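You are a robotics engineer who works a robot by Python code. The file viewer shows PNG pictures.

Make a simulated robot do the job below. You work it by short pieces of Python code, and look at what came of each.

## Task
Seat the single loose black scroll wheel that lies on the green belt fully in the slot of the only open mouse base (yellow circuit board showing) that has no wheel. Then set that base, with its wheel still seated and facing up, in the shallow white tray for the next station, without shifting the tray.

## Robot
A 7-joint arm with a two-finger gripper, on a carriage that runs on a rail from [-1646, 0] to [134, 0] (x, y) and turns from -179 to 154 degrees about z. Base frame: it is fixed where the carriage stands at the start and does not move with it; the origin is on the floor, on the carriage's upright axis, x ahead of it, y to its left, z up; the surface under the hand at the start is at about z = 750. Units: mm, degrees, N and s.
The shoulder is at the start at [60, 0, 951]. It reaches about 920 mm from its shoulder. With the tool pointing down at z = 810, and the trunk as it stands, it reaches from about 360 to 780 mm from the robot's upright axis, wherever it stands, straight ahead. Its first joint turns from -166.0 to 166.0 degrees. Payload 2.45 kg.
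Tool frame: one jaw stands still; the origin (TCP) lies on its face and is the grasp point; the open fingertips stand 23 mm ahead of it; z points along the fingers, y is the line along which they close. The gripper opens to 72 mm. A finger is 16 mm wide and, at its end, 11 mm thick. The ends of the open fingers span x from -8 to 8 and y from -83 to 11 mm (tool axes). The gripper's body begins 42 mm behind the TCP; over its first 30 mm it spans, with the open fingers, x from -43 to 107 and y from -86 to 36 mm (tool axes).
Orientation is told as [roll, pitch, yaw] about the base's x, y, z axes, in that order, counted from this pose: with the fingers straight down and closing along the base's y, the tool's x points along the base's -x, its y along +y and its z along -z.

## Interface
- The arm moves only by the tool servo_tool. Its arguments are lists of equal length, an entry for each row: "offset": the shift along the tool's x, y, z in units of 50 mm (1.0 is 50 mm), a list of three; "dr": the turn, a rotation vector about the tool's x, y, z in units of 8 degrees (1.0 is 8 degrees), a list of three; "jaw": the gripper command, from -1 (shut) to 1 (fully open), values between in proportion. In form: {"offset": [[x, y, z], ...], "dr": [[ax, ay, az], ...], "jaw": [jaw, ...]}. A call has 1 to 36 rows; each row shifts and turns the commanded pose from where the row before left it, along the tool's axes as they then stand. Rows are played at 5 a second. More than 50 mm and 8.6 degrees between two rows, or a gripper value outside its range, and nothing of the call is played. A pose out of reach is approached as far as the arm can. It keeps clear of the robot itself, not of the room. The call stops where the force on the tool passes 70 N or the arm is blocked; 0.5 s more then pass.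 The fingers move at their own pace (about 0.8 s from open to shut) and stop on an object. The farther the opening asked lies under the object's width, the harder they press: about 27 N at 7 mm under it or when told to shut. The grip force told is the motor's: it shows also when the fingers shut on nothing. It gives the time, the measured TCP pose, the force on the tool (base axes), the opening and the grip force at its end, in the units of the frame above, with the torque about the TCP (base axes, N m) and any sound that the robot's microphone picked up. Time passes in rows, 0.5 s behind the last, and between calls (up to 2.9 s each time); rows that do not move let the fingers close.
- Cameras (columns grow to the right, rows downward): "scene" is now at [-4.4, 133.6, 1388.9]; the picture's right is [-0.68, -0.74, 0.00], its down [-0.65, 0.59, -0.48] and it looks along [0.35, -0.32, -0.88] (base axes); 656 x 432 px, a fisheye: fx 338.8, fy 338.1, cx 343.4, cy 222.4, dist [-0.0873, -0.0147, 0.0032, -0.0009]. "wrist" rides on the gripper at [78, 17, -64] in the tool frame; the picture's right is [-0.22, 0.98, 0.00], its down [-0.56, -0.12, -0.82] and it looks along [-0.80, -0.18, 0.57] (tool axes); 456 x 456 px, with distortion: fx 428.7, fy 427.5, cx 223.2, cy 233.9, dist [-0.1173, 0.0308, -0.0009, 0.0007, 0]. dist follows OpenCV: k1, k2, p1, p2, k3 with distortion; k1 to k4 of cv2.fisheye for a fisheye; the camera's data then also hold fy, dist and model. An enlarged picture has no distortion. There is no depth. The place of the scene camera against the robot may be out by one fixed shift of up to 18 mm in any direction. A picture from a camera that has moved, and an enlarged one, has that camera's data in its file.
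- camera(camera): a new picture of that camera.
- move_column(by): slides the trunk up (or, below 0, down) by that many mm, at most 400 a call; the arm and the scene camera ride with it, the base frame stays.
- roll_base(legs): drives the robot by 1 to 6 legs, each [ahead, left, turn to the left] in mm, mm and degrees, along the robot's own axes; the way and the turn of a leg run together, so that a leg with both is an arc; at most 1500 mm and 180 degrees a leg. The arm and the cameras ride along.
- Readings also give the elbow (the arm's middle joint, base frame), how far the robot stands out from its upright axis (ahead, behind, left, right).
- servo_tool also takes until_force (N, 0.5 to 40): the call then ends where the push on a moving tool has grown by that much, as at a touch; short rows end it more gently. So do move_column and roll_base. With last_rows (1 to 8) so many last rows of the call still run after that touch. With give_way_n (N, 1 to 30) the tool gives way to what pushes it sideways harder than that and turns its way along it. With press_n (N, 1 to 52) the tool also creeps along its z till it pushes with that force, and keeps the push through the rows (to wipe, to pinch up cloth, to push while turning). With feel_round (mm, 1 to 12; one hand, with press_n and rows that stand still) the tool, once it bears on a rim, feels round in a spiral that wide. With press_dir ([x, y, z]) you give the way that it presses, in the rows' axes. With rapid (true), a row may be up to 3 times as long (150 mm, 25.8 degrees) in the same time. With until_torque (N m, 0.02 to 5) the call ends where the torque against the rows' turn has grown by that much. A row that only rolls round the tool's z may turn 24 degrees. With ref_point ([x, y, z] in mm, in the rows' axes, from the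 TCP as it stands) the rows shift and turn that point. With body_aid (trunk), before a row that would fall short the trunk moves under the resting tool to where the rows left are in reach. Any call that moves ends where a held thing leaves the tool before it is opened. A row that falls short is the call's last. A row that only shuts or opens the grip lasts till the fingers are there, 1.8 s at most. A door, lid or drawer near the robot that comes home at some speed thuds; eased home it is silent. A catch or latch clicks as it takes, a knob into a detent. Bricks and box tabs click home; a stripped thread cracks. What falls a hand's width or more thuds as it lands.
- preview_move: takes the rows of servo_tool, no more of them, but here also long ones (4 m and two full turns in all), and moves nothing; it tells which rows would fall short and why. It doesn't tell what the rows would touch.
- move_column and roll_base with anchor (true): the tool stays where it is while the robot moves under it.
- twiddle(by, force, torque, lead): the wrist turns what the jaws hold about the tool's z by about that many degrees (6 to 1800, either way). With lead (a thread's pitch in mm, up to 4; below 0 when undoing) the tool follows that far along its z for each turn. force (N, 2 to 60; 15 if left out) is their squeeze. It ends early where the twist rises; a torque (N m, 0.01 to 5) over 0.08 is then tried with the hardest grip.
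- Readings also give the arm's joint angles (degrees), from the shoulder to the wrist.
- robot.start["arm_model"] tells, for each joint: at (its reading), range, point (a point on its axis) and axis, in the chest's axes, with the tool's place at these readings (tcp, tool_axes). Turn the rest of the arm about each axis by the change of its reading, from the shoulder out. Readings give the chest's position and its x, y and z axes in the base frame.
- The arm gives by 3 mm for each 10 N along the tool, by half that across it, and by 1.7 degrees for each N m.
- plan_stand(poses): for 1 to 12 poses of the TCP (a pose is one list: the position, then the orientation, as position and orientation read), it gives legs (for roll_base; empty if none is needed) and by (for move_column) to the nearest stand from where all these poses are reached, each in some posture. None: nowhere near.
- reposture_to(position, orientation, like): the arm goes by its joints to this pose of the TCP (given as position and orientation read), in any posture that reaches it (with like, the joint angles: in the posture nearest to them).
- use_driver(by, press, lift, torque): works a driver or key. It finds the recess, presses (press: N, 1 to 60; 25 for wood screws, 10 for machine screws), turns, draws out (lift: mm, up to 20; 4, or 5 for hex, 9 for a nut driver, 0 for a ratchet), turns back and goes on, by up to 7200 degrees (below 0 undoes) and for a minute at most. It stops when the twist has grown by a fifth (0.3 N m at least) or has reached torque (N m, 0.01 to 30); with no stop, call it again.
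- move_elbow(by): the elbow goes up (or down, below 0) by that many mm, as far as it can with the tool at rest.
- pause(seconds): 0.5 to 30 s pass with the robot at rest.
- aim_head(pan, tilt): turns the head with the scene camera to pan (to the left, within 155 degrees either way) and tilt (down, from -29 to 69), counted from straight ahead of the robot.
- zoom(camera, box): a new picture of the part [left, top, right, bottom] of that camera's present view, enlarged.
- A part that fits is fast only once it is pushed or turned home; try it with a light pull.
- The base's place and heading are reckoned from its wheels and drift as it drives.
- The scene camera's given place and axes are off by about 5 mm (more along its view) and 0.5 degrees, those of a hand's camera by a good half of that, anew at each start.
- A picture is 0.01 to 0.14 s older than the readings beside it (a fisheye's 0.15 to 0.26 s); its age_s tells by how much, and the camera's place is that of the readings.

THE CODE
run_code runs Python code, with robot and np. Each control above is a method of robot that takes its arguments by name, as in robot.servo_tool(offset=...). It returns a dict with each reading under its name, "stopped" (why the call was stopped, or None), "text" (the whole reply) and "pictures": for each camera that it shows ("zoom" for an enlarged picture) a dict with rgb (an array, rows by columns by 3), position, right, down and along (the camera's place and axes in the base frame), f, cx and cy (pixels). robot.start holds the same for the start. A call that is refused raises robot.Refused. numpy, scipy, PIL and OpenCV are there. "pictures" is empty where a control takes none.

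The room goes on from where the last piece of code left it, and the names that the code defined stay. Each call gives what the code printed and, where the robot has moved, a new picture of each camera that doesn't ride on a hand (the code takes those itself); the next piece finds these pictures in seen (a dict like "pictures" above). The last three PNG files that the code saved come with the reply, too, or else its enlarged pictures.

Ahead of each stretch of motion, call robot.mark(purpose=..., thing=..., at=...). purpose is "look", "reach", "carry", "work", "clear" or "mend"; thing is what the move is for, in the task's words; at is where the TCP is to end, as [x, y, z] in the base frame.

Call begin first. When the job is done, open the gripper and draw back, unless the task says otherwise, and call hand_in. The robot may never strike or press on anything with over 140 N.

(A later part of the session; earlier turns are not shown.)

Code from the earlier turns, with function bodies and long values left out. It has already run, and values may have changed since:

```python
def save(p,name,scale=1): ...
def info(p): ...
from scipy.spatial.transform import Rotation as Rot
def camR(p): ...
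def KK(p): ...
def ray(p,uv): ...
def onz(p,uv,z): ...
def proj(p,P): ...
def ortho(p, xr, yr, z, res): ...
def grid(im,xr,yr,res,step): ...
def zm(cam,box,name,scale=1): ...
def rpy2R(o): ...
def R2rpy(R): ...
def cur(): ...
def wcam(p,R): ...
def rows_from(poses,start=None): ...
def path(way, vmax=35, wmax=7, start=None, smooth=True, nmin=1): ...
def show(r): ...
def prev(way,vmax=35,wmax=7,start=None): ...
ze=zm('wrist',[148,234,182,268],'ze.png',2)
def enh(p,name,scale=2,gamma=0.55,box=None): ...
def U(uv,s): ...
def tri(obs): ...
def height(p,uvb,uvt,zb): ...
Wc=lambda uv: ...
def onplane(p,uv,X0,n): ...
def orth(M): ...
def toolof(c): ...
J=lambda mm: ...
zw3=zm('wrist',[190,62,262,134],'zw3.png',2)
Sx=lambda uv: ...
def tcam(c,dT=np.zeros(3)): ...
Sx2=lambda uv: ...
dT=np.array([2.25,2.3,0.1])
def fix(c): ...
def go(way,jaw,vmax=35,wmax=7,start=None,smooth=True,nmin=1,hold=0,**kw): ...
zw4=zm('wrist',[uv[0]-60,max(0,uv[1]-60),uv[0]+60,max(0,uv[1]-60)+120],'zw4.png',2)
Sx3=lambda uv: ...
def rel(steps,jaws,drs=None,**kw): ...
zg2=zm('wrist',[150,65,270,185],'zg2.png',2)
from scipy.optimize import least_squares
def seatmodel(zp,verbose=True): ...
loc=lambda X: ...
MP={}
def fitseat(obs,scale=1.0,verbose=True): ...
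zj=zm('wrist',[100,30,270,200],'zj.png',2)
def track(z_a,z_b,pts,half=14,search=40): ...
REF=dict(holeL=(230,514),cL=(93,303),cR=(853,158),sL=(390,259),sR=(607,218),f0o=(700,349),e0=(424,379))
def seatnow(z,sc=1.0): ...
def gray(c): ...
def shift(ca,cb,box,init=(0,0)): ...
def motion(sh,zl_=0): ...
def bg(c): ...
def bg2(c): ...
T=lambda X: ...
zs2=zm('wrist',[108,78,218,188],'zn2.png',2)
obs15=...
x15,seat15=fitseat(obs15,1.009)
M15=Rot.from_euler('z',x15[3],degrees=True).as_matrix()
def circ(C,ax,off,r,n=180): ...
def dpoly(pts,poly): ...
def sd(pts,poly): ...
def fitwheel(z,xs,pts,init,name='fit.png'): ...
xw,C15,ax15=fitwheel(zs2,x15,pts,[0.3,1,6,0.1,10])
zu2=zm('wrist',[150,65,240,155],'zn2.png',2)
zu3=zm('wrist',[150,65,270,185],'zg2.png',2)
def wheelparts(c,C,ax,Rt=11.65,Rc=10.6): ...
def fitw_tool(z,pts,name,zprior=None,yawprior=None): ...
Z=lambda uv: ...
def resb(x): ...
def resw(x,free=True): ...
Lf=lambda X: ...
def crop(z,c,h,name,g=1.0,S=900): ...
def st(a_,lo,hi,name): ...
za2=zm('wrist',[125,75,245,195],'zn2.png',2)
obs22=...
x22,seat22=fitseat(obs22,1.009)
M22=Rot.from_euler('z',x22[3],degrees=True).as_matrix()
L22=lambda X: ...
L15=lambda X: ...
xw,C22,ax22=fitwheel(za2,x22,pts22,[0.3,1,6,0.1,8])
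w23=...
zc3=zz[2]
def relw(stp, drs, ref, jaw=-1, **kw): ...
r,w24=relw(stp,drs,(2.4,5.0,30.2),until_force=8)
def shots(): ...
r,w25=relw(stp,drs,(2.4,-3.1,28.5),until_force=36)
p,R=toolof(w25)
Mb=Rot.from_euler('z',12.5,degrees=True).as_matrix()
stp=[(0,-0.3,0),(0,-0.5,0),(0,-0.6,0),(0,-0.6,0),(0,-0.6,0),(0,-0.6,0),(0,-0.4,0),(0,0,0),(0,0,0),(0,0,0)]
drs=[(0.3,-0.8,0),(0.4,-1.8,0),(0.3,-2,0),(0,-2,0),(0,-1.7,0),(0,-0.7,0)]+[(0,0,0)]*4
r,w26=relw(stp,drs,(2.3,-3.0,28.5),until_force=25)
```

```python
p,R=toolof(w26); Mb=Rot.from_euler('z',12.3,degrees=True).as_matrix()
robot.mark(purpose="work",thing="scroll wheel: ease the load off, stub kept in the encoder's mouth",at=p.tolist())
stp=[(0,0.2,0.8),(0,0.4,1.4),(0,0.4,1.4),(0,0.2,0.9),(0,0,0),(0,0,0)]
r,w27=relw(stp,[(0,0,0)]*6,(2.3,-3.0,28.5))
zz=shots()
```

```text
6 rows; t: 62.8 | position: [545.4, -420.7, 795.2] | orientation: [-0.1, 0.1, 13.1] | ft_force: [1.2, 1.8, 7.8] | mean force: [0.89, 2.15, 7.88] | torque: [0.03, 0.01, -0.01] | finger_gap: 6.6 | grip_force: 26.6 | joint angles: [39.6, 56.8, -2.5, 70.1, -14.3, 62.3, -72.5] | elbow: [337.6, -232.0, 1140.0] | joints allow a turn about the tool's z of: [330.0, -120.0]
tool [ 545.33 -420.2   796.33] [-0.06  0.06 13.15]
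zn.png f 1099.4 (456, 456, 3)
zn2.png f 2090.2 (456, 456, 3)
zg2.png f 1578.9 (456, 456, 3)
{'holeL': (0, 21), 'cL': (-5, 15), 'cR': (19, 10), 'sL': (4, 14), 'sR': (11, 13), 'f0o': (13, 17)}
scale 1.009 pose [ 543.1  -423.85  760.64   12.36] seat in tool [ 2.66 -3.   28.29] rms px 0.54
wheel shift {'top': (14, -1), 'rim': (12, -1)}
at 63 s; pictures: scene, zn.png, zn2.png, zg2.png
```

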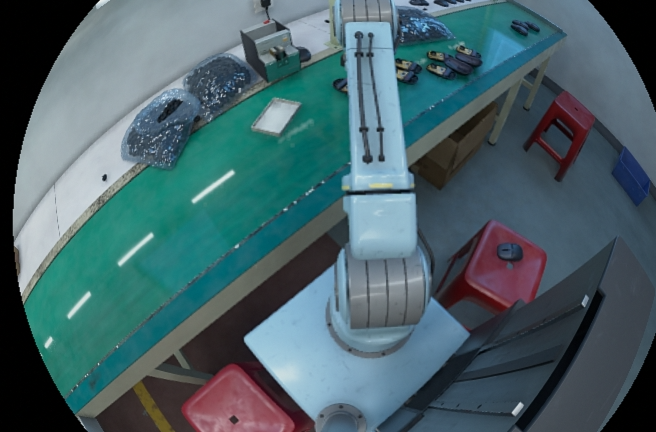

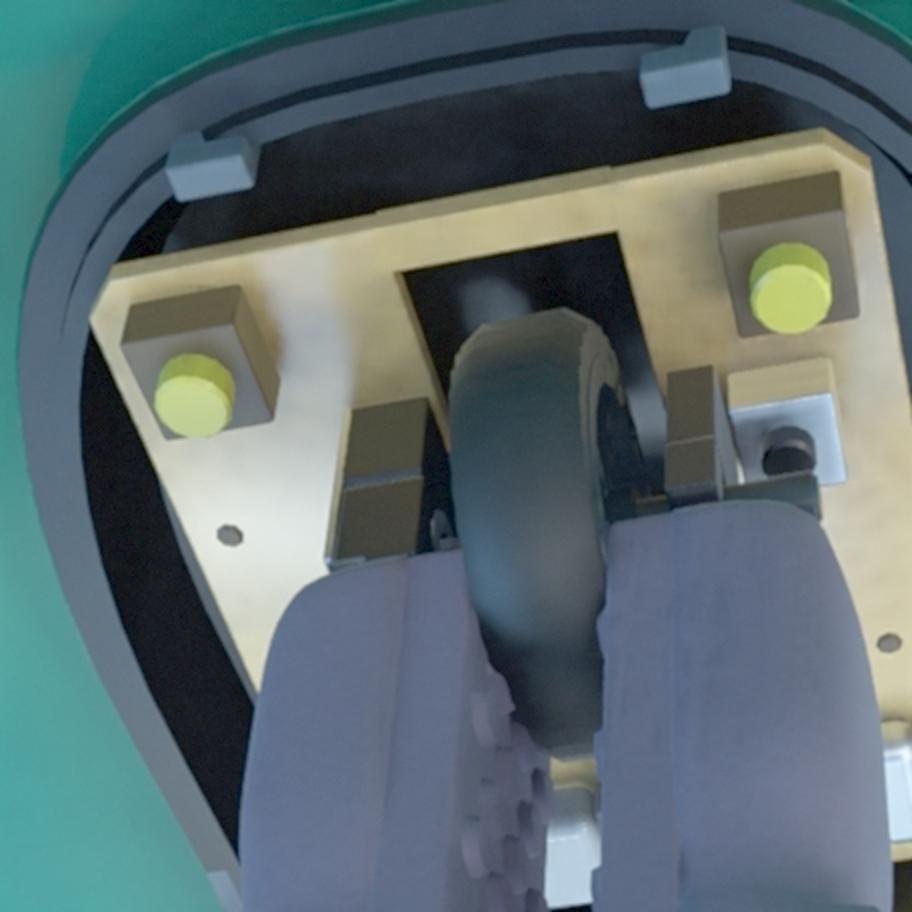

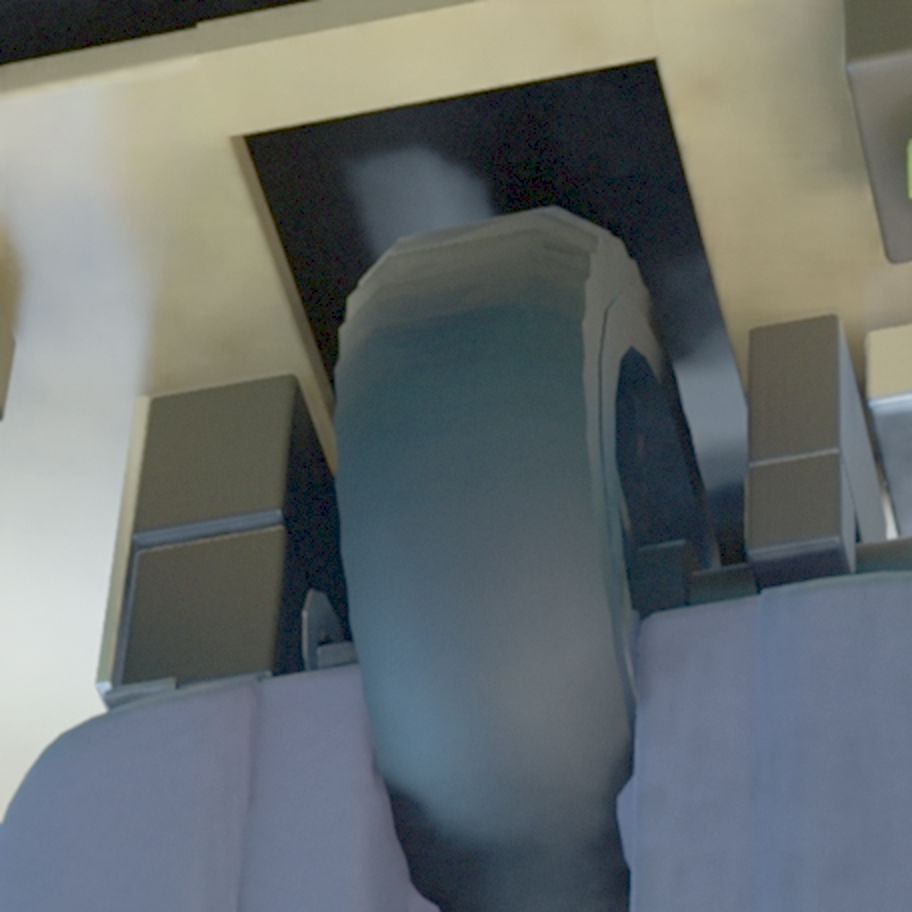

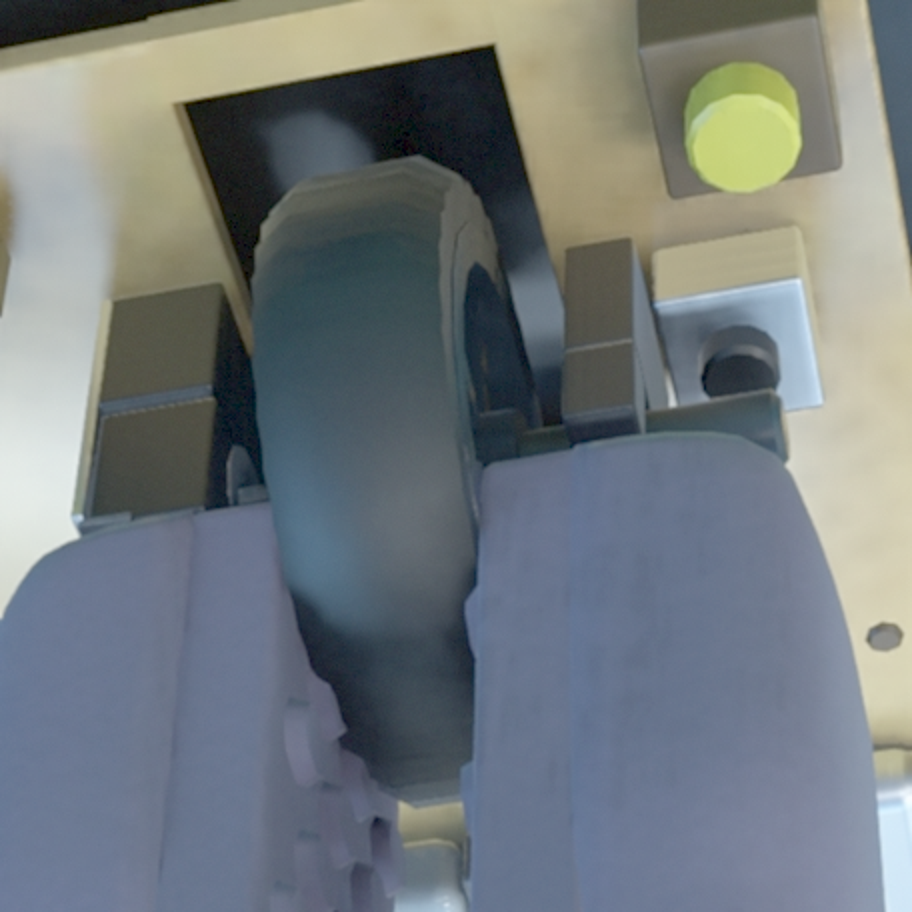

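```python
stp=[(0.1,-0.1,0.9),(0.1,-0.1,1.3),(0,-0.1,1.1),(0,-0.1,0.5),(0,0,0),(0,0,0),(0,0,0),(0,0,0)]
r,w28=relw(stp,[(0,0,0)]*8,(2.3,-3.0,28.5),jaw=[-1]*4+[J(6.0)]*4)
zz=shots()
```

```text
8 rows; t: 64.6 | position: [546.1, -420.2, 795.5] | orientation: [0.0, 0.1, 13.2] | ft_force: [0.0, 0.2, 0.1] | mean force: [-0.16, -0.04, 0.62] | torque: [-0.01, -0.05, 0.01] | finger_gap: 12.9 | grip_force: 20.6 | joint angles: [39.7, 56.8, -2.5, 70.2, -14.3, 62.2, -72.6] | elbow: [334.2, -233.7, 1141.3] | joints allow a turn about the tool's z of: [330.0, -120.0]
tool [ 544.54 -421.13  795.84] [-0.07  0.06 13.21]
zn.png f 1099.4 (456, 456, 3)
zn2.png f 2090.2 (456, 456, 3)
zg2.png f 1578.9 (456, 456, 3)
{'holeL': (12, 39), 'cL': (10, 37), 'cR': (36, 31), 'sL': (21, 36), 'sR': (28, 35), 'f0o': (29, 36)}
scale 1.009 pose [ 542.82 -423.92  761.16   12.45] seat in tool [ 2.01 -2.28 27.2 ] rms px 0.62
wheel shift {'top': (-25, -13), 'rim': (21, 28)}
at 68 s; pictures: scene, zn.png, zn2.png, zg2.png
```

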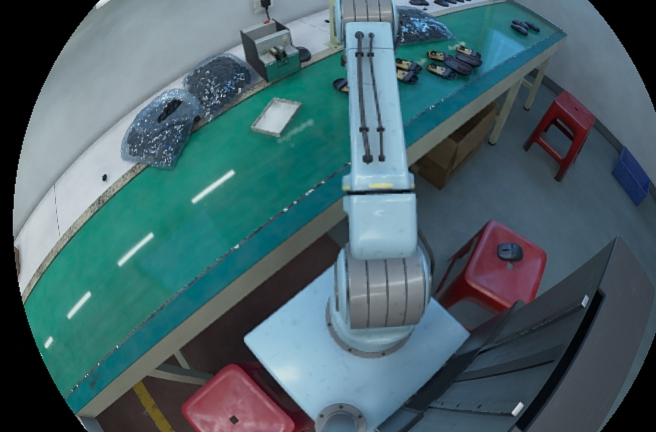

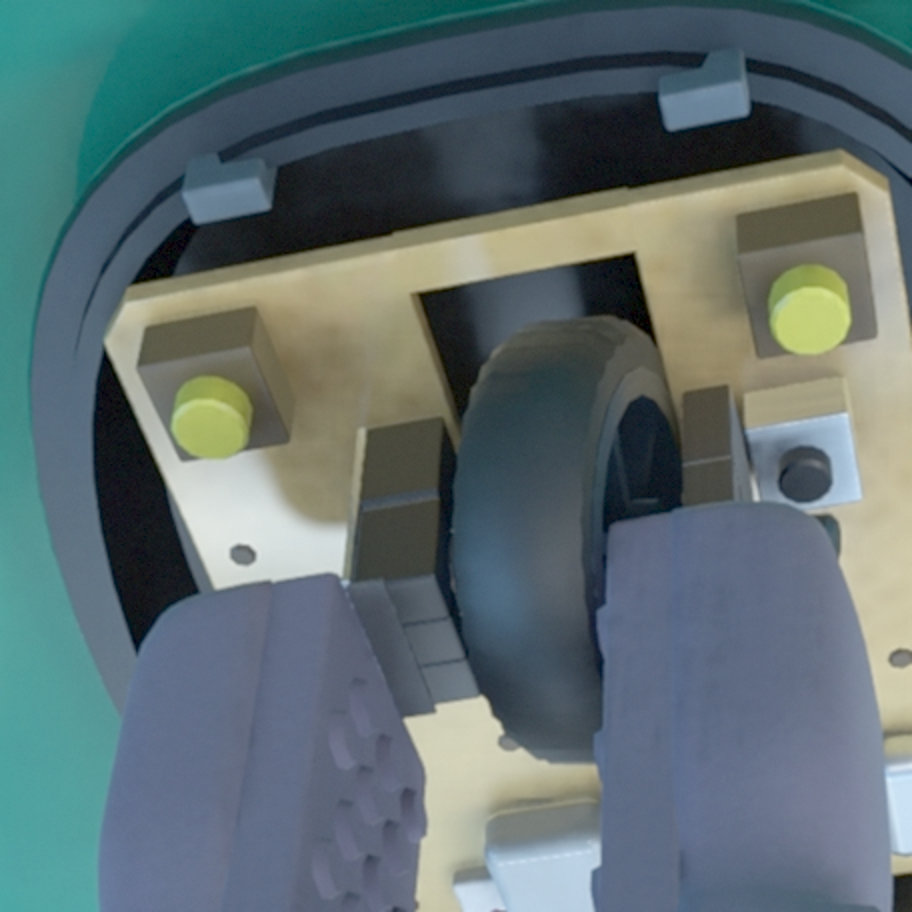

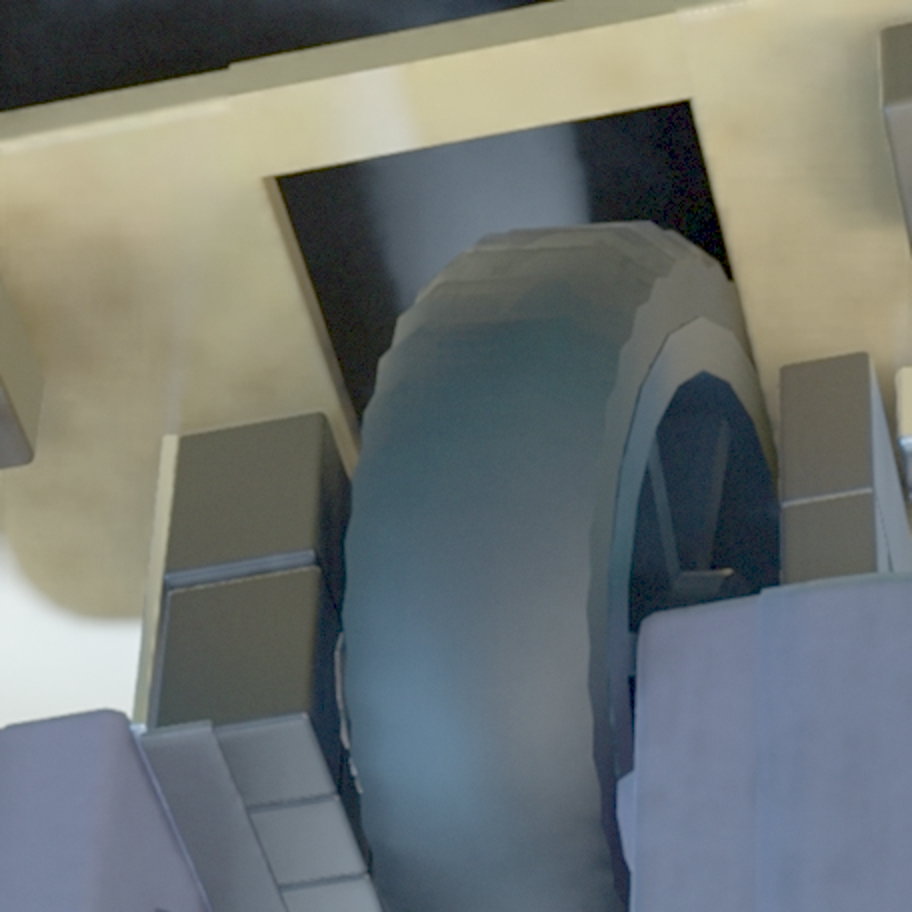

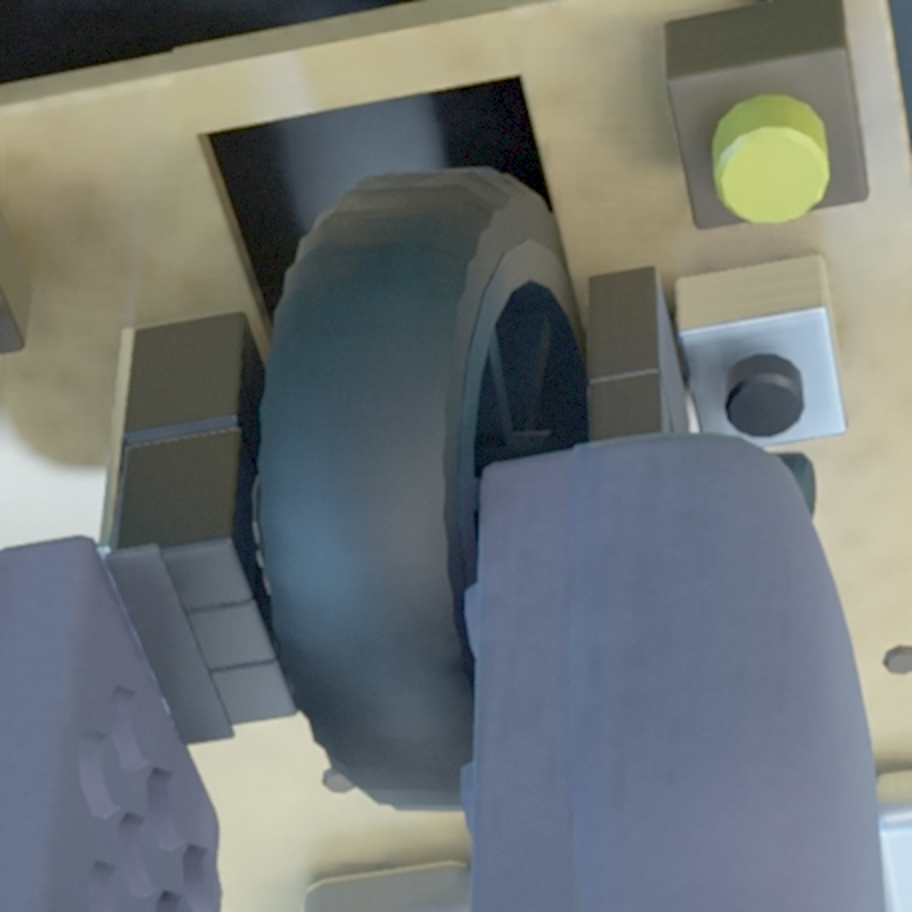

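```python
zd1,zd2,zd3=zz
t=track(zj,zd1,REF)
obs28=[(zd1,t),(zd2,dict(sL=(262,178),sR=(692,98),f0i=(780,368),f0o=(868,351),e0=(323,411),e0o=(164,435),ffi=(782,505),ffo=(873,490),ef=(313,551),et=(132,728),eti=(306,713)))]
x28,seat28=fitseat(obs28,1.009)
pts28=dict(tyre=[(372,177),(482,166),(315,216),(275,320),(259,420),(262,540),(284,660),(310,730),(388,806),(455,809),(535,195),(562,260)],
 rin=[(531,281),(498,315),(480,385),(475,460),(558,305),(580,365)],rout=[(530,239),(490,275),(467,350),(459,450),(560,265)],axle=[(780,453),(804,454),(815,485)])
xw,C28,ax28=fitwheel(zd3,x28,pts28,[0.3,0.5,7,0.1,10])
zd4=zm('wrist',[160,105,220,165],'zd4.png',2); enh(zd4,'zd4.png',2,0.42)
```

```text
scale 1.009 pose [ 542.75 -423.81  761.27   12.48] seat in tool [ 2.05 -2.16 27.09] rms px 0.82
wheel in base [ 0.73  0.31  5.89 -0.17 11.35] rms 1.6 stub tip [ 0.76 -7.15  4.42] axle tip [ 0.69 13.78  8.54] at fork [0.71 7.66 7.34]
wheel in tool [ 1.63 -1.92 28.52] [-0.01  0.98 -0.19]
zd4.png f 3171.4 (456, 456, 3)
at 70 s; pictures: fit.png, zd4.png
```

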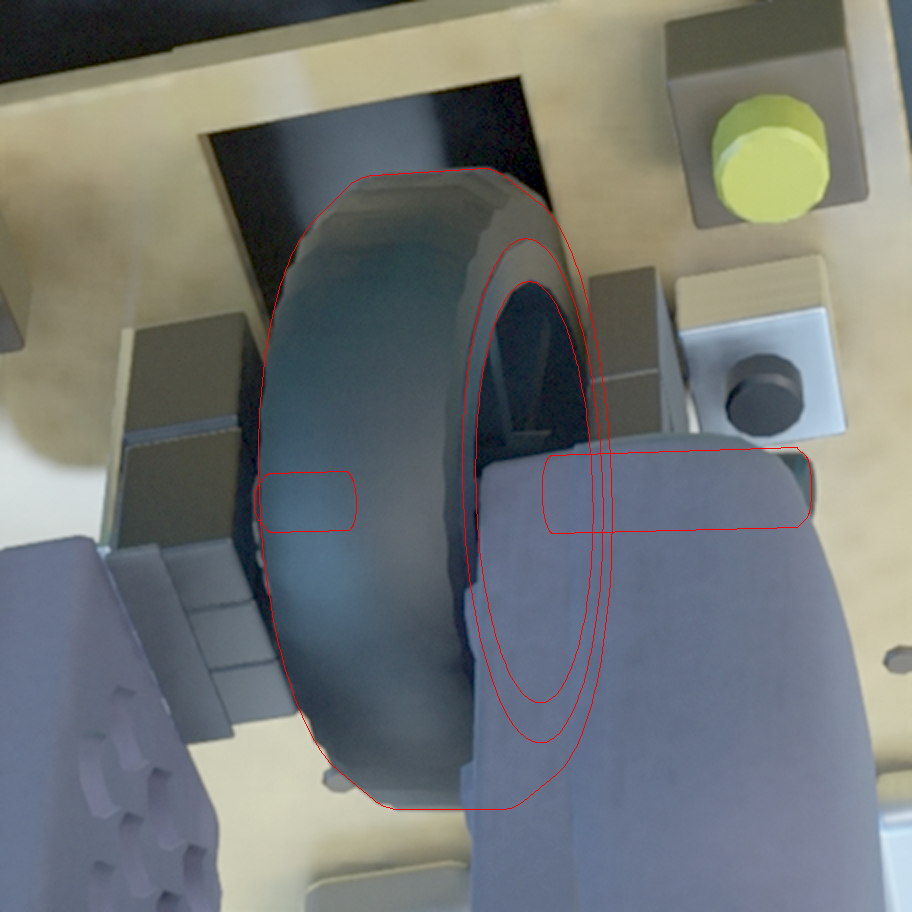

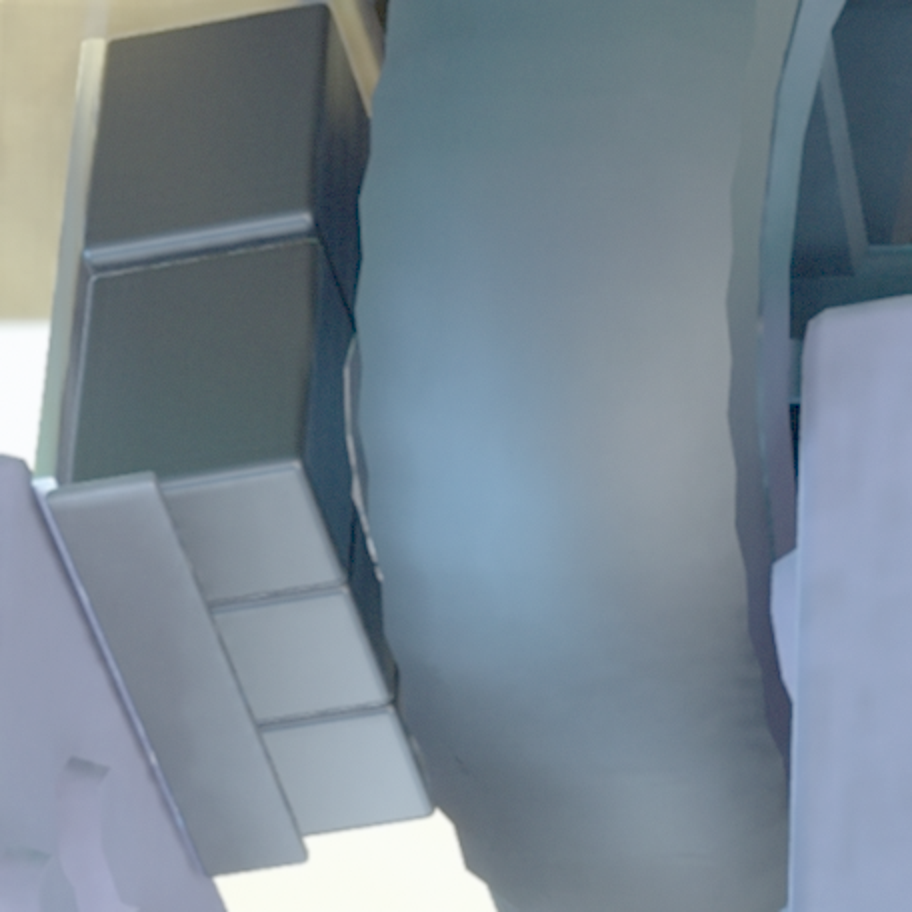

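```python
def spoke(c,C,ax,uvs,Mx,off=2.9):
    out=[]
    for a_,b_ in uvs:
        P=onplane(c,U([a_,b_],2),C+ax*off,ax); d=(P[1]-P[0])@Mx; out.append(round(float(np.degrees(np.arctan2(d[0],d[2]))%60),1))
    return out
print('drop1',spoke(fix(zs2),C15,ax15,[((513,530),(492,625)),((538,542),(563,672)),((512,400),(490,285))],M15))
print('drop2',spoke(fix(za2),C22,ax22,[((665,372),(647,285)),((688,360),(694,260))],M22))
M28=Rot.from_euler('z',x28[3],degrees=True).as_matrix()
print('now',spoke(fix(zd3),C28,ax28,[((508,432),(492,335)),((533,420),(546,318))],M28))
Mt=np.diag([-1.,1,-1])
print('grip1',spoke(tcam(zg2,dT),np.array([1.46,-2.64,29.3]),np.array([0,1.,0]),[((497,414),(496,325)),((485,416),(474,350))],Mt))
print('grip2',spoke(tcam(zu2,dT),np.array([1.25,-2.22,29.25]),np.array([0,1.,-0.063]),[((682,550),(684,428)),((660,555),(645,460))],Mt))
enh(zw3,'p1.png',14,0.5,(50,220,110,280))
enh(zw4,'p2.png',18,0.5,(80,238,128,286))
A1=crop(ze,(301,530),30,''); st(A1,40,230,'h1.png')
```

```text
drop1 [4.1, 7.3, 7.2]
drop2 [19.0, 21.2]
now [13.6, 18.8]
grip1 [4.1, 48.6]
grip2 [13.0, 57.9]
at 70 s; pictures: p1.png, p2.png, h1.png
```

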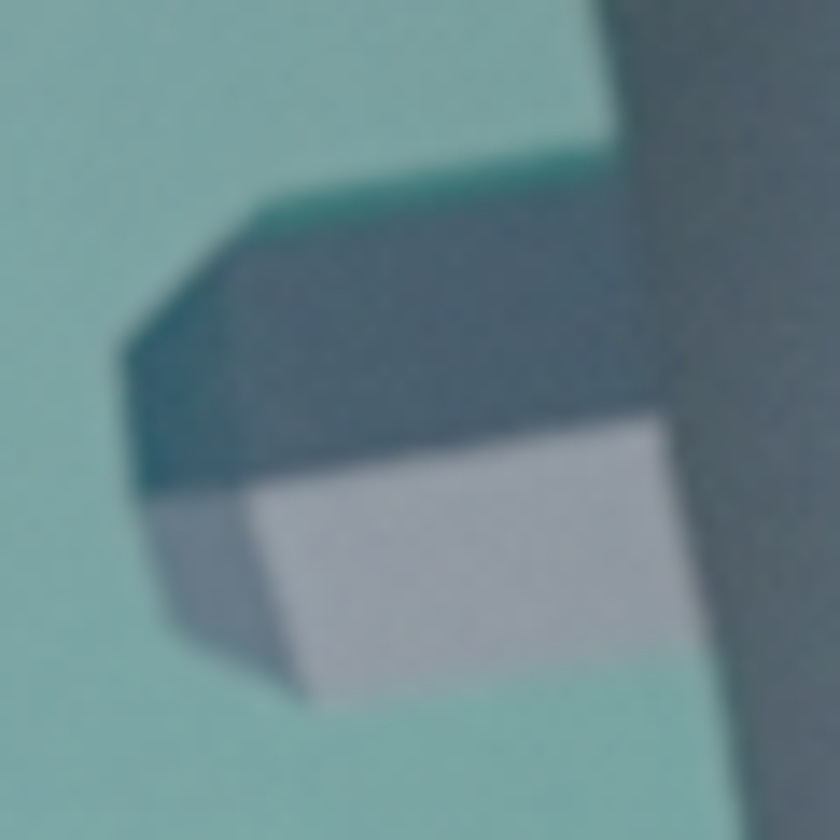

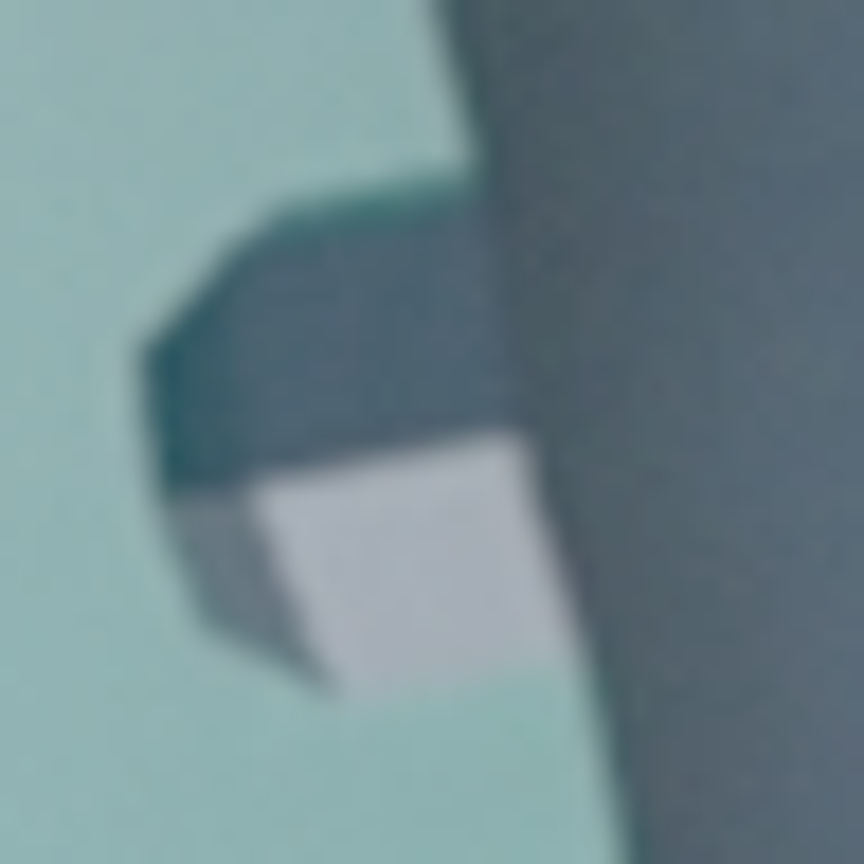

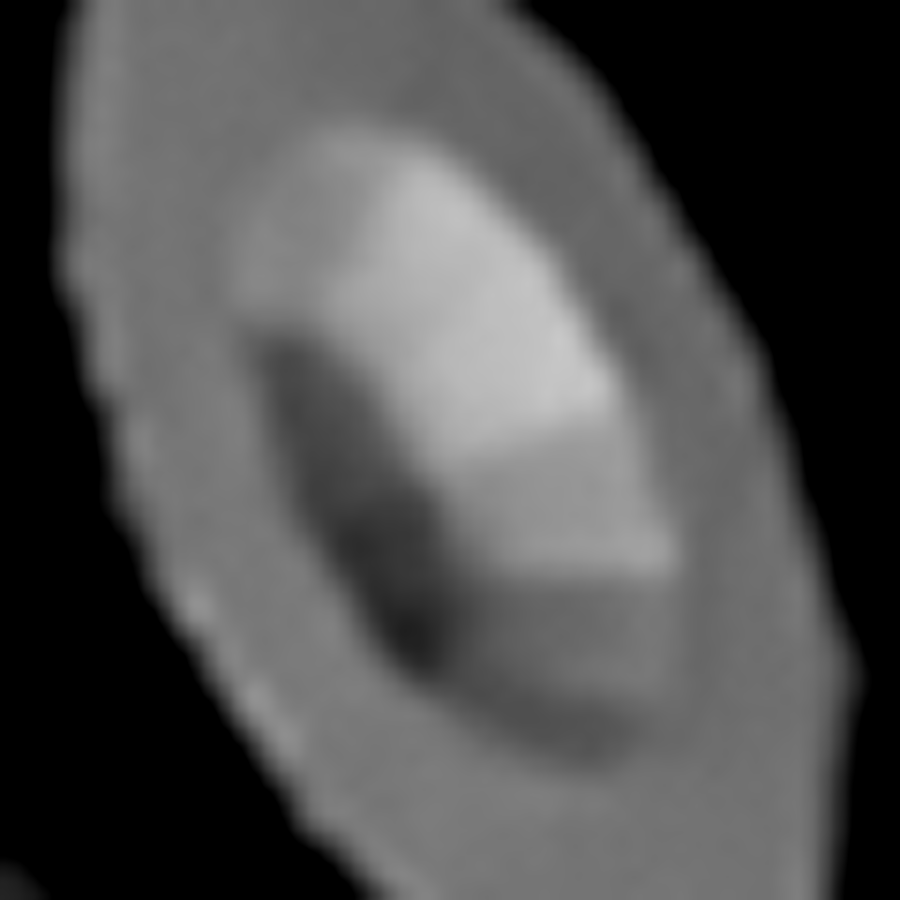

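```python
MP.update(ec1=np.array([-1.22,-6.52,12.1])/1.009,ec2=np.array([1.89,-6.52,12.1])/1.009,ec3=np.array([4.72,-6.48,12.1])/1.009,eb1=np.array([-1.2,-9.06,12.1])/1.009,eb2=np.array([1.88,-9.08,12.1])/1.009,hole3=L22(onz(fix(za2),U((346,757),2),x22[2]))/1.009)
obs28b=obs28+[(zd4,dict(ec1=(348,583),ec2=(393,705),ec3=(436,812),eb1=(210,604),eb2=(256,724)))]
def fit6(obs,x0):
    def res(x):
        Mx=Rot.from_euler('xyz',[x[4],x[5],x[3]],degrees=True).as_matrix()
        return np.concatenate([proj(fix(c),x[:3]+Mx@MP[n]*1.009)[0]-U(uv,2) for c,d in obs for n,uv in d.items()])
    s=least_squares(res,np.r_[x0,0.01,0.01]); print(s.x,np.sqrt(np.mean(s.fun**2))); return s.x
x6=fit6(obs28b,x28); fit6(obs22,x22); fit6(obs15,x15)
M6=Rot.from_euler('xyz',[x6[4],x6[5],x6[3]],degrees=True).as_matrix()
print((C28-x6[:3])@M6,(C28-7.6*ax28-x6[:3])@M6)
ze1=zm('wrist',[100,30,270,200],'zn.png',2); enh(ze1,'zn.png',2,0.55); seatnow(ze1,1.009)
w29=robot.camera(camera='wrist')['pictures']['wrist']; save(w29,'w29.png',2)
zsb=zm('scene',[322,72,358,108],'zsb.png',1.3)
```

```text
[ 543.09 -423.89  760.72   12.08   -0.51    0.42] 1.015925514018281
[ 540.69 -416.3   760.17   13.04   -0.06   -0.16] 0.46786378979695126
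[ 538.9  -405.35  761.      9.08    0.19    0.3 ] 0.7009791807170584
[0.37 0.41 6.44] [ 0.45 -7.04  4.91]
zn.png f 1099.4 (456, 456, 3)
{'holeL': (13, 39), 'cL': (11, 37), 'cR': (38, 32), 'sL': (22, 36), 'sR': (29, 35), 'f0o': (30, 37)}
scale 1.009 pose [ 542.8  -423.8   761.07   12.39] seat in tool [ 1.99 -2.23 27.16] rms px 0.53
zsb.png f 2447.2 (656, 656, 3)
at 74 s; pictures: zn.png, w29.png, zsb.png
```

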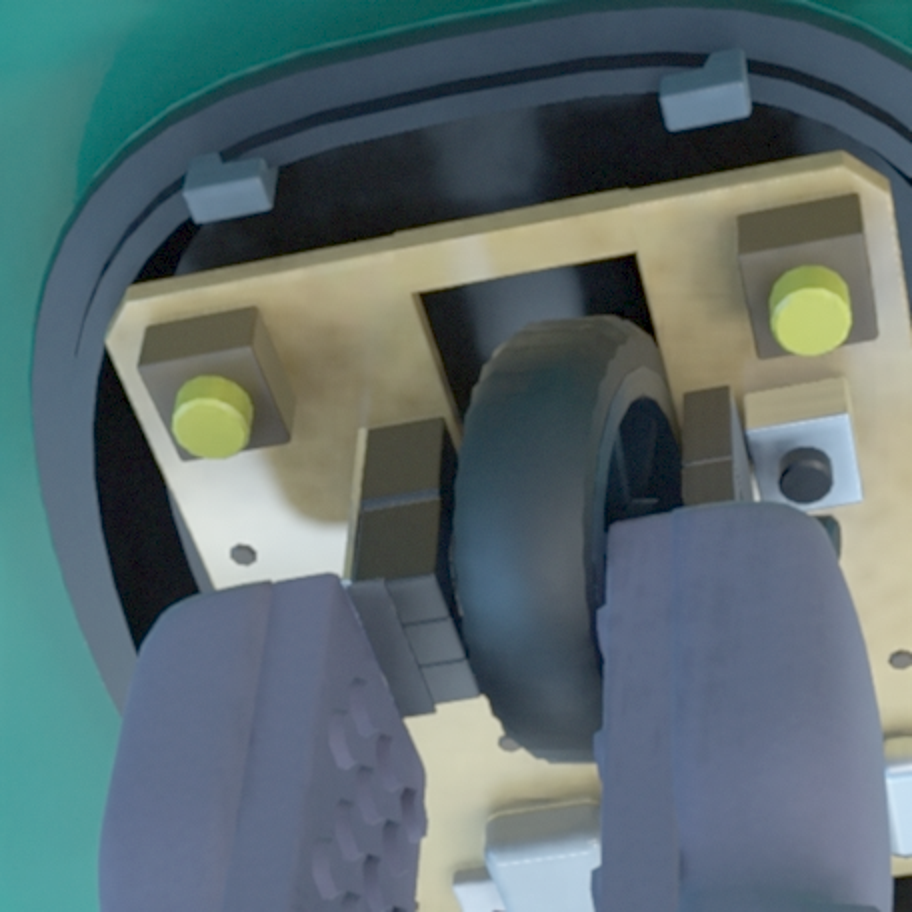

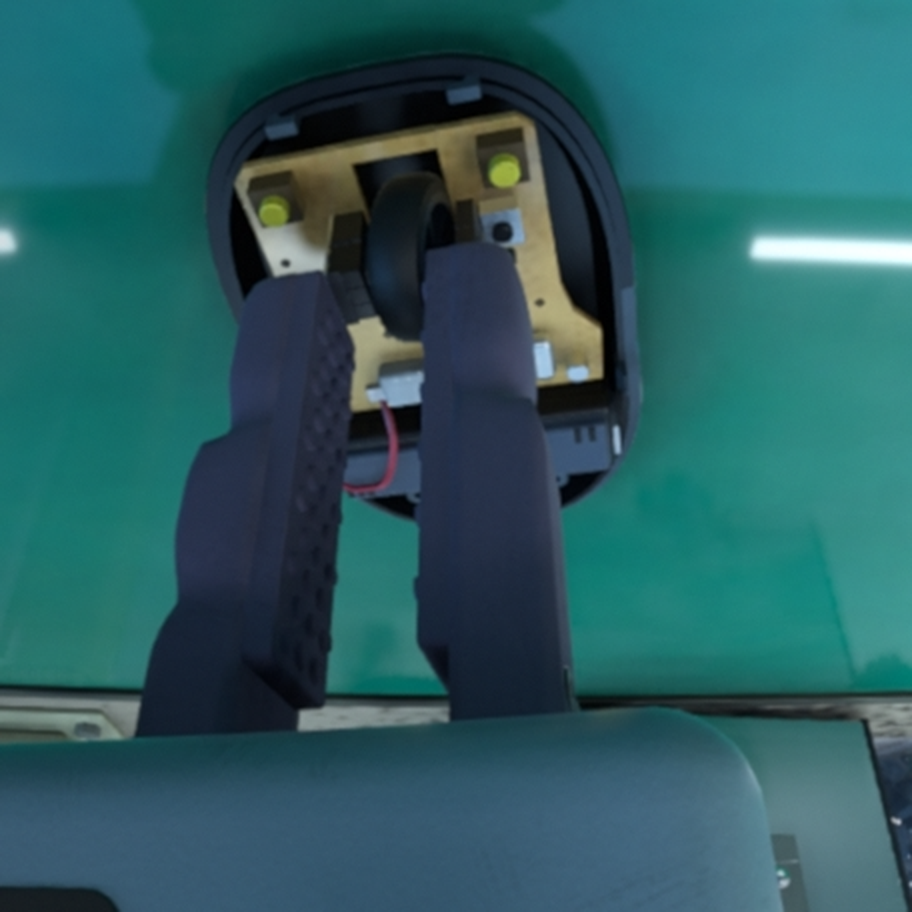

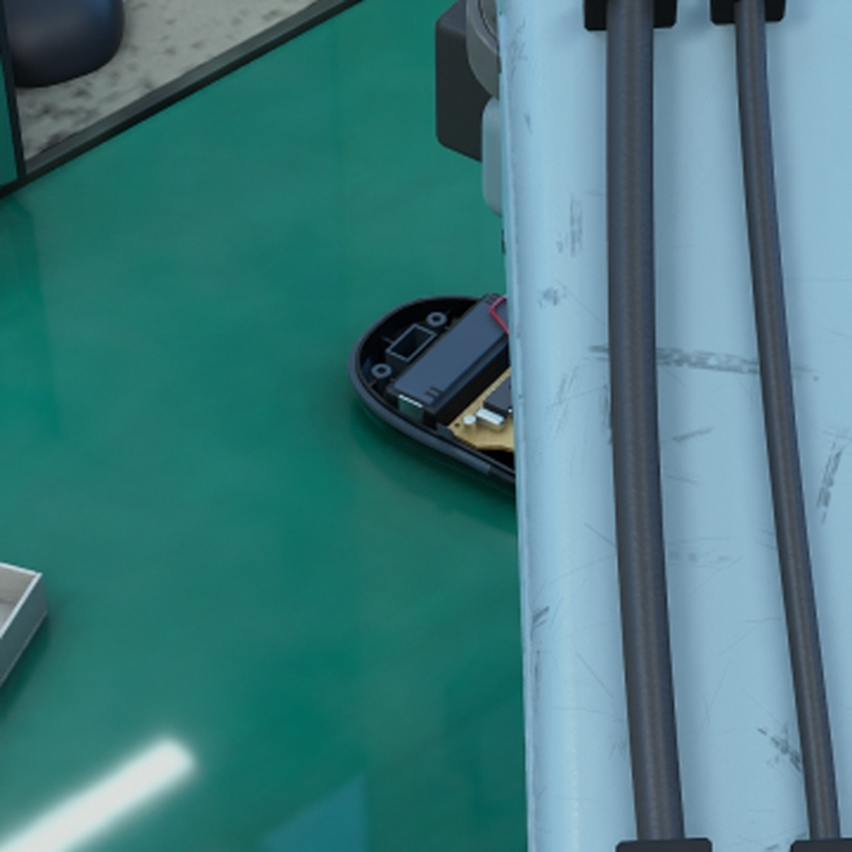

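```python
p,R=toolof(w29); Mb=Rot.from_euler('z',12.4,degrees=True).as_matrix()
robot.mark(purpose="mend",thing="scroll wheel's axle end and the encoder's back, to press the wheel home",at=(p+Mb@[0,11.3,-5]).tolist())
stp=[(0,0,0),(0,1.6,0),(0,3.8,0),(0,4.3,0),(0,2.8,-0.3),(0,1.2,-0.5),(0,0,0)]
drs=[(0,0,0),(-0.6,0,0.1),(-1.4,0,0.2),(-1.5,0,0.2),(-1.1,0,0.2),(-0.4,0,0),(0,0,0)]
r,w30=relw(stp,drs,(2,0,23),jaw=[J(22),J(27)]+[J(31.5)]*5)
def shots2():
    a_=zm('wrist',[50,50,220,220],'zn.png',2); enh(a_,'zn.png',2,0.55)
    b_=zm('wrist',[105,85,225,205],'zn2.png',2); enh(b_,'zn2.png',2,0.5)
    return a_,b_
zA1,zA2=shots2()
```

```text
7 rows; t: 76.3 | position: [542.4, -411.3, 794.6] | orientation: [5.1, 0.2, 12.5] | ft_force: [-0.1, -0.4, 0.0] | torque: [0.01, -0.01, 0.01] | finger_gap: 31.0 | grip_force: 0.1 | joint angles: [40.6, 57.7, -1.1, 68.5, -14.4, 68.4, -74.9] | elbow: [332.0, -238.2, 1135.9] | joints allow a turn about the tool's z of: [330.0, -120.0]
tool [ 542.23 -410.25  793.94] [ 4.98  0.3  12.54]
zn.png f 1098.3 (456, 456, 3)
zn2.png f 1580.0 (456, 456, 3)
at 76 s; pictures: scene, zn.png, zn2.png
```

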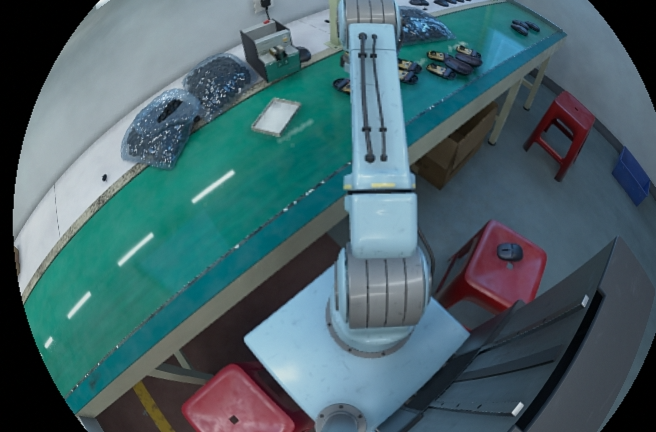

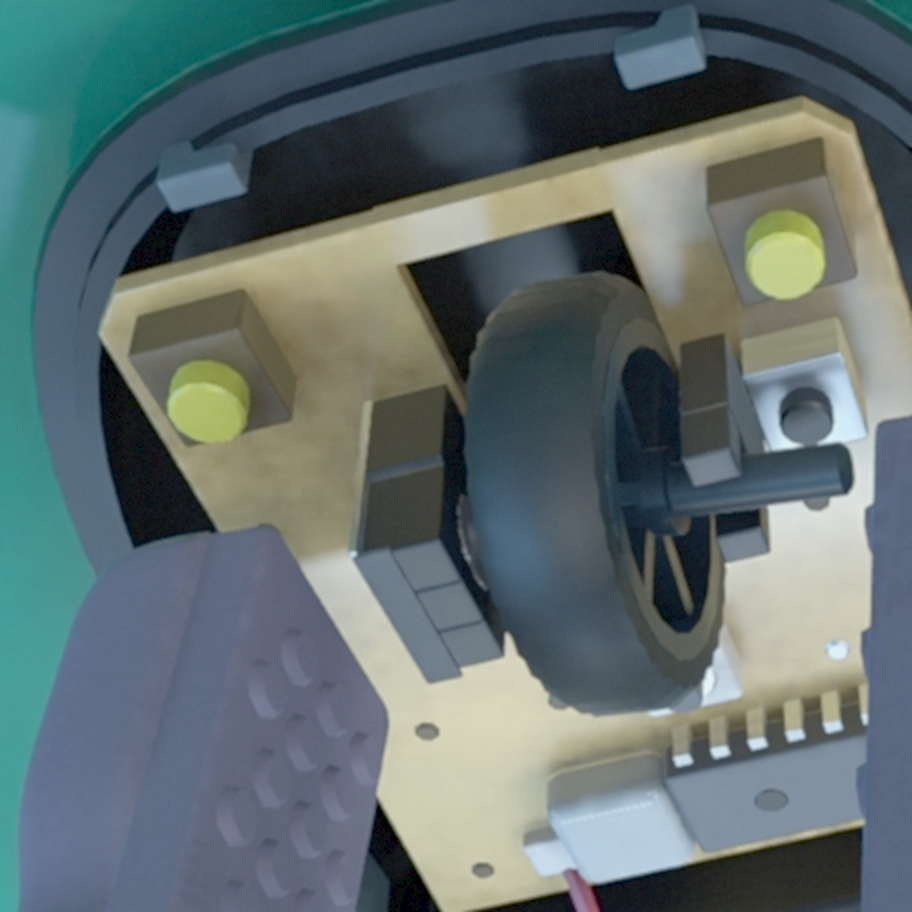

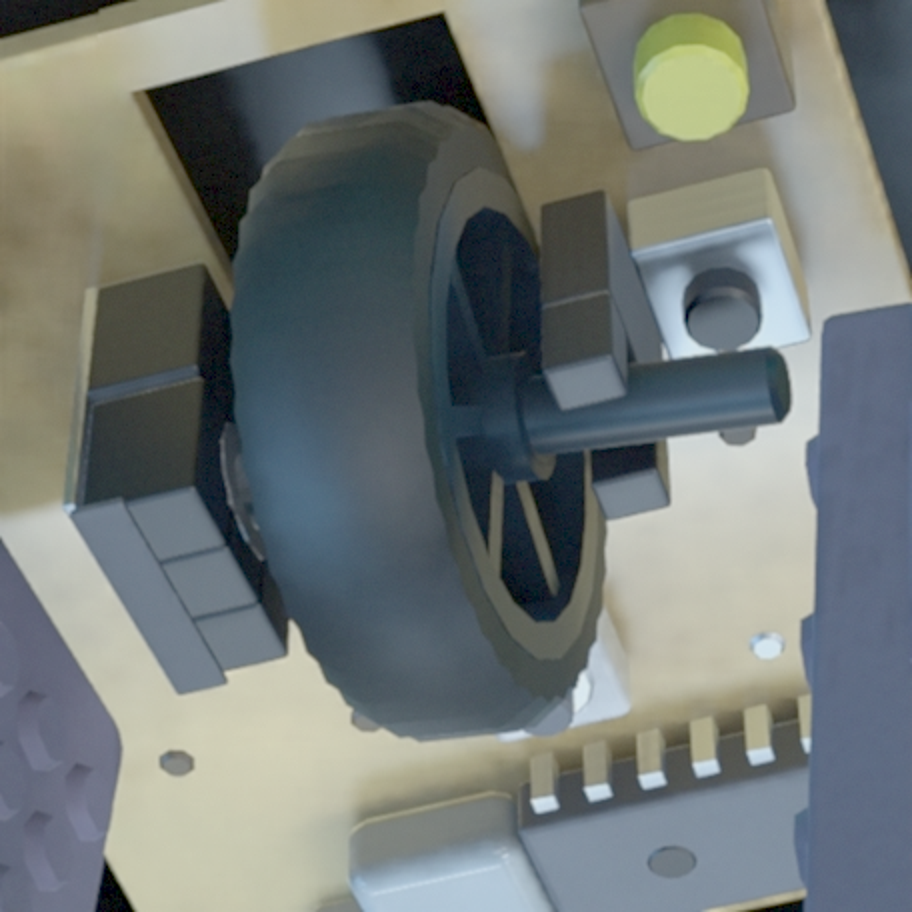

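```python
PA=dict(sL=(131,93),sR=(444,12),f0i=(541,205),f0o=(605,190),e0=(204,263),e0o=(85,291),ffi=(542,307),ffo=(610,292),fti=(545,374),fto=(613,357),ef=(198,364),et=(63,504),eti=(194,486),ec1=(227,546),ec2=(260,602),ec3=(288,656),eb1=(162,562),eb2=(194,619),hole3=(176,762))
obs30=[(zA1,dict(cL=(96,332),cR=(855,122))),(zA2,PA)]
x30,seat30=fitseat(obs30,1.009); M30=Rot.from_euler('z',x30[3],degrees=True).as_matrix()
pts30=dict(tyre=[(308,126),(425,100),(258,180),(236,280),(231,380),(246,490),(280,600),(320,670),(350,700),(415,740),(500,733),(565,695),(600,600),(606,530),(480,124),(515,195)],
 rin=[(487,207),(460,240),(447,320),(448,400),(467,490),(500,575),(540,620),(572,605),(585,520),(520,235)],rout=[(480,167),(450,195),(434,290),(440,430),(470,550),(505,630),(545,660),(585,630)],
 axle=[(635,364),(700,356),(765,348),(535,454),(660,438),(775,423),(791,385)])
xw,C30,ax30=fitwheel(zA2,x30,pts30,[0.3,1,6,0.1,8])
p,R=toolof(zA2)
for q in [(7.5,0.6,23.2),(-7.5,0.6,23.2),(0,-31.4,23.2),(0,-42.4,23.2)]: print(q,(p+R@q-x30[:3])@M30)
```

```text
scale 1.009 pose [ 542.23 -424.65  759.84   12.98] seat in tool [  2.68 -16.3   25.38] rms px 0.99
wheel in base [0.94 0.66 5.88 0.43 8.18] rms 1.85 stub tip [ 0.88 -6.86  4.81] axle tip [ 1.04 14.26  7.82] at fork [0.99 7.73 6.89]
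wheel in tool [  2.04 -15.78  26.96] [ 0.    1.   -0.05]
(7.5, 0.6, 23.2) [-4.37 16.7  11.08]
(-7.5, 0.6, 23.2) [10.63 16.58 11.  ]
(0, -31.4, 23.2) [  2.87 -15.24   8.26]
(0, -42.4, 23.2) [  2.78 -26.19   7.31]
at 76 s; pictures: fit.png
```

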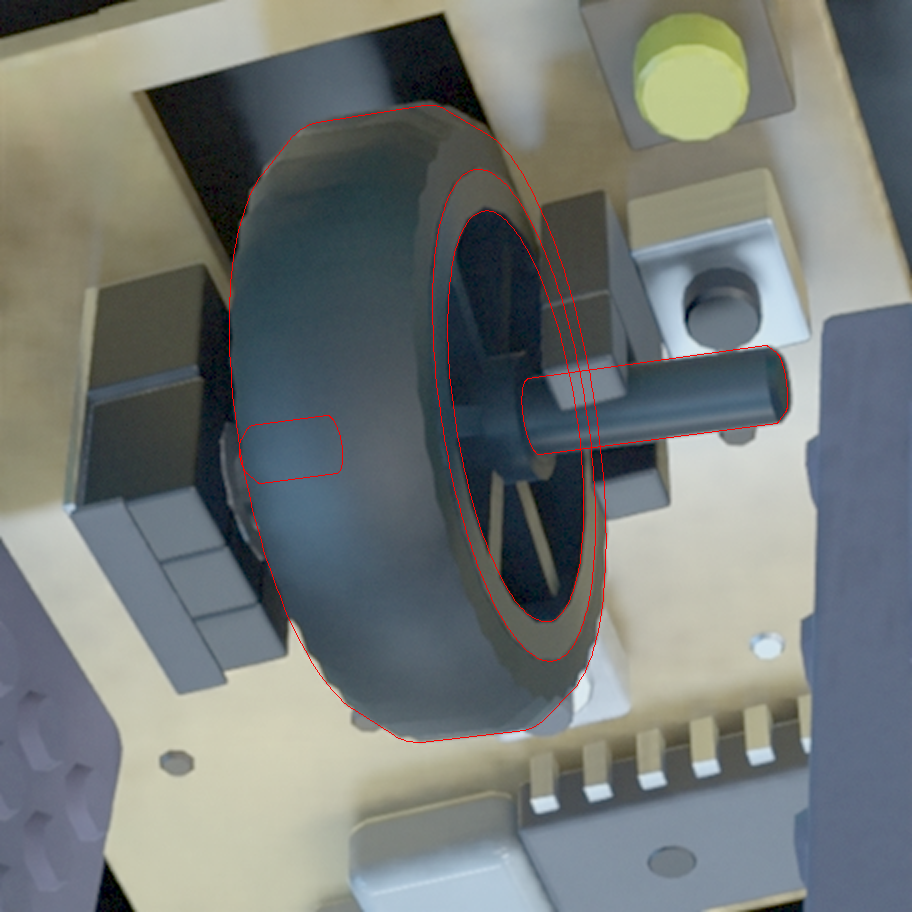

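```python
p,R=toolof(w30); Mb=M30
robot.mark(purpose="work",thing="scroll wheel: squeeze its axle toward the encoder",at=(p+Mb@[-1.2,-1.2,-3.9]).tolist())
stp=[(-0.3,-0.4,-0.9),(-0.5,-0.6,-1.5),(-0.3,-0.4,-1.2),(-0.1,-0.1,-0.6),(0,0,0),(0,0,0),(0,0,0),(0,0,0)]
r,w31=relw(stp,[(0,0,0)]*8,(2,0,23),jaw=[J(31.5)]*5+[J(22.5)]*3)
zB1=zm('wrist',[70,60,240,230],'zn.png',2); enh(zB1,'zn.png',2,0.55)
zB2=zm('wrist',[110,95,230,215],'zn2.png',2); enh(zB2,'zn2.png',2,0.5)
```

```text
8 rows; t: 78.2 | position: [541.9, -412.3, 790.6] | orientation: [5.1, 0.2, 12.5] | ft_force: [-0.6, -1.1, -1.1] | mean force: [0.03, -0.04, -0.2] | torque: [0.04, -0.01, 0.04] | finger_gap: 24.4 | grip_force: 6.2 | joint angles: [40.9, 58.0, -1.1, 68.6, -14.2, 67.8, -74.9] | elbow: [332.7, -243.2, 1134.8] | joints allow a turn about the tool's z of: [330.0, -120.0]
tool [ 541.26 -412.47  790.05] [ 5.01  0.36 12.43]
zn.png f 1108.3 (456, 456, 3)
zn2.png f 1586.8 (456, 456, 3)
at 78 s; pictures: scene, zn.png, zn2.png
```

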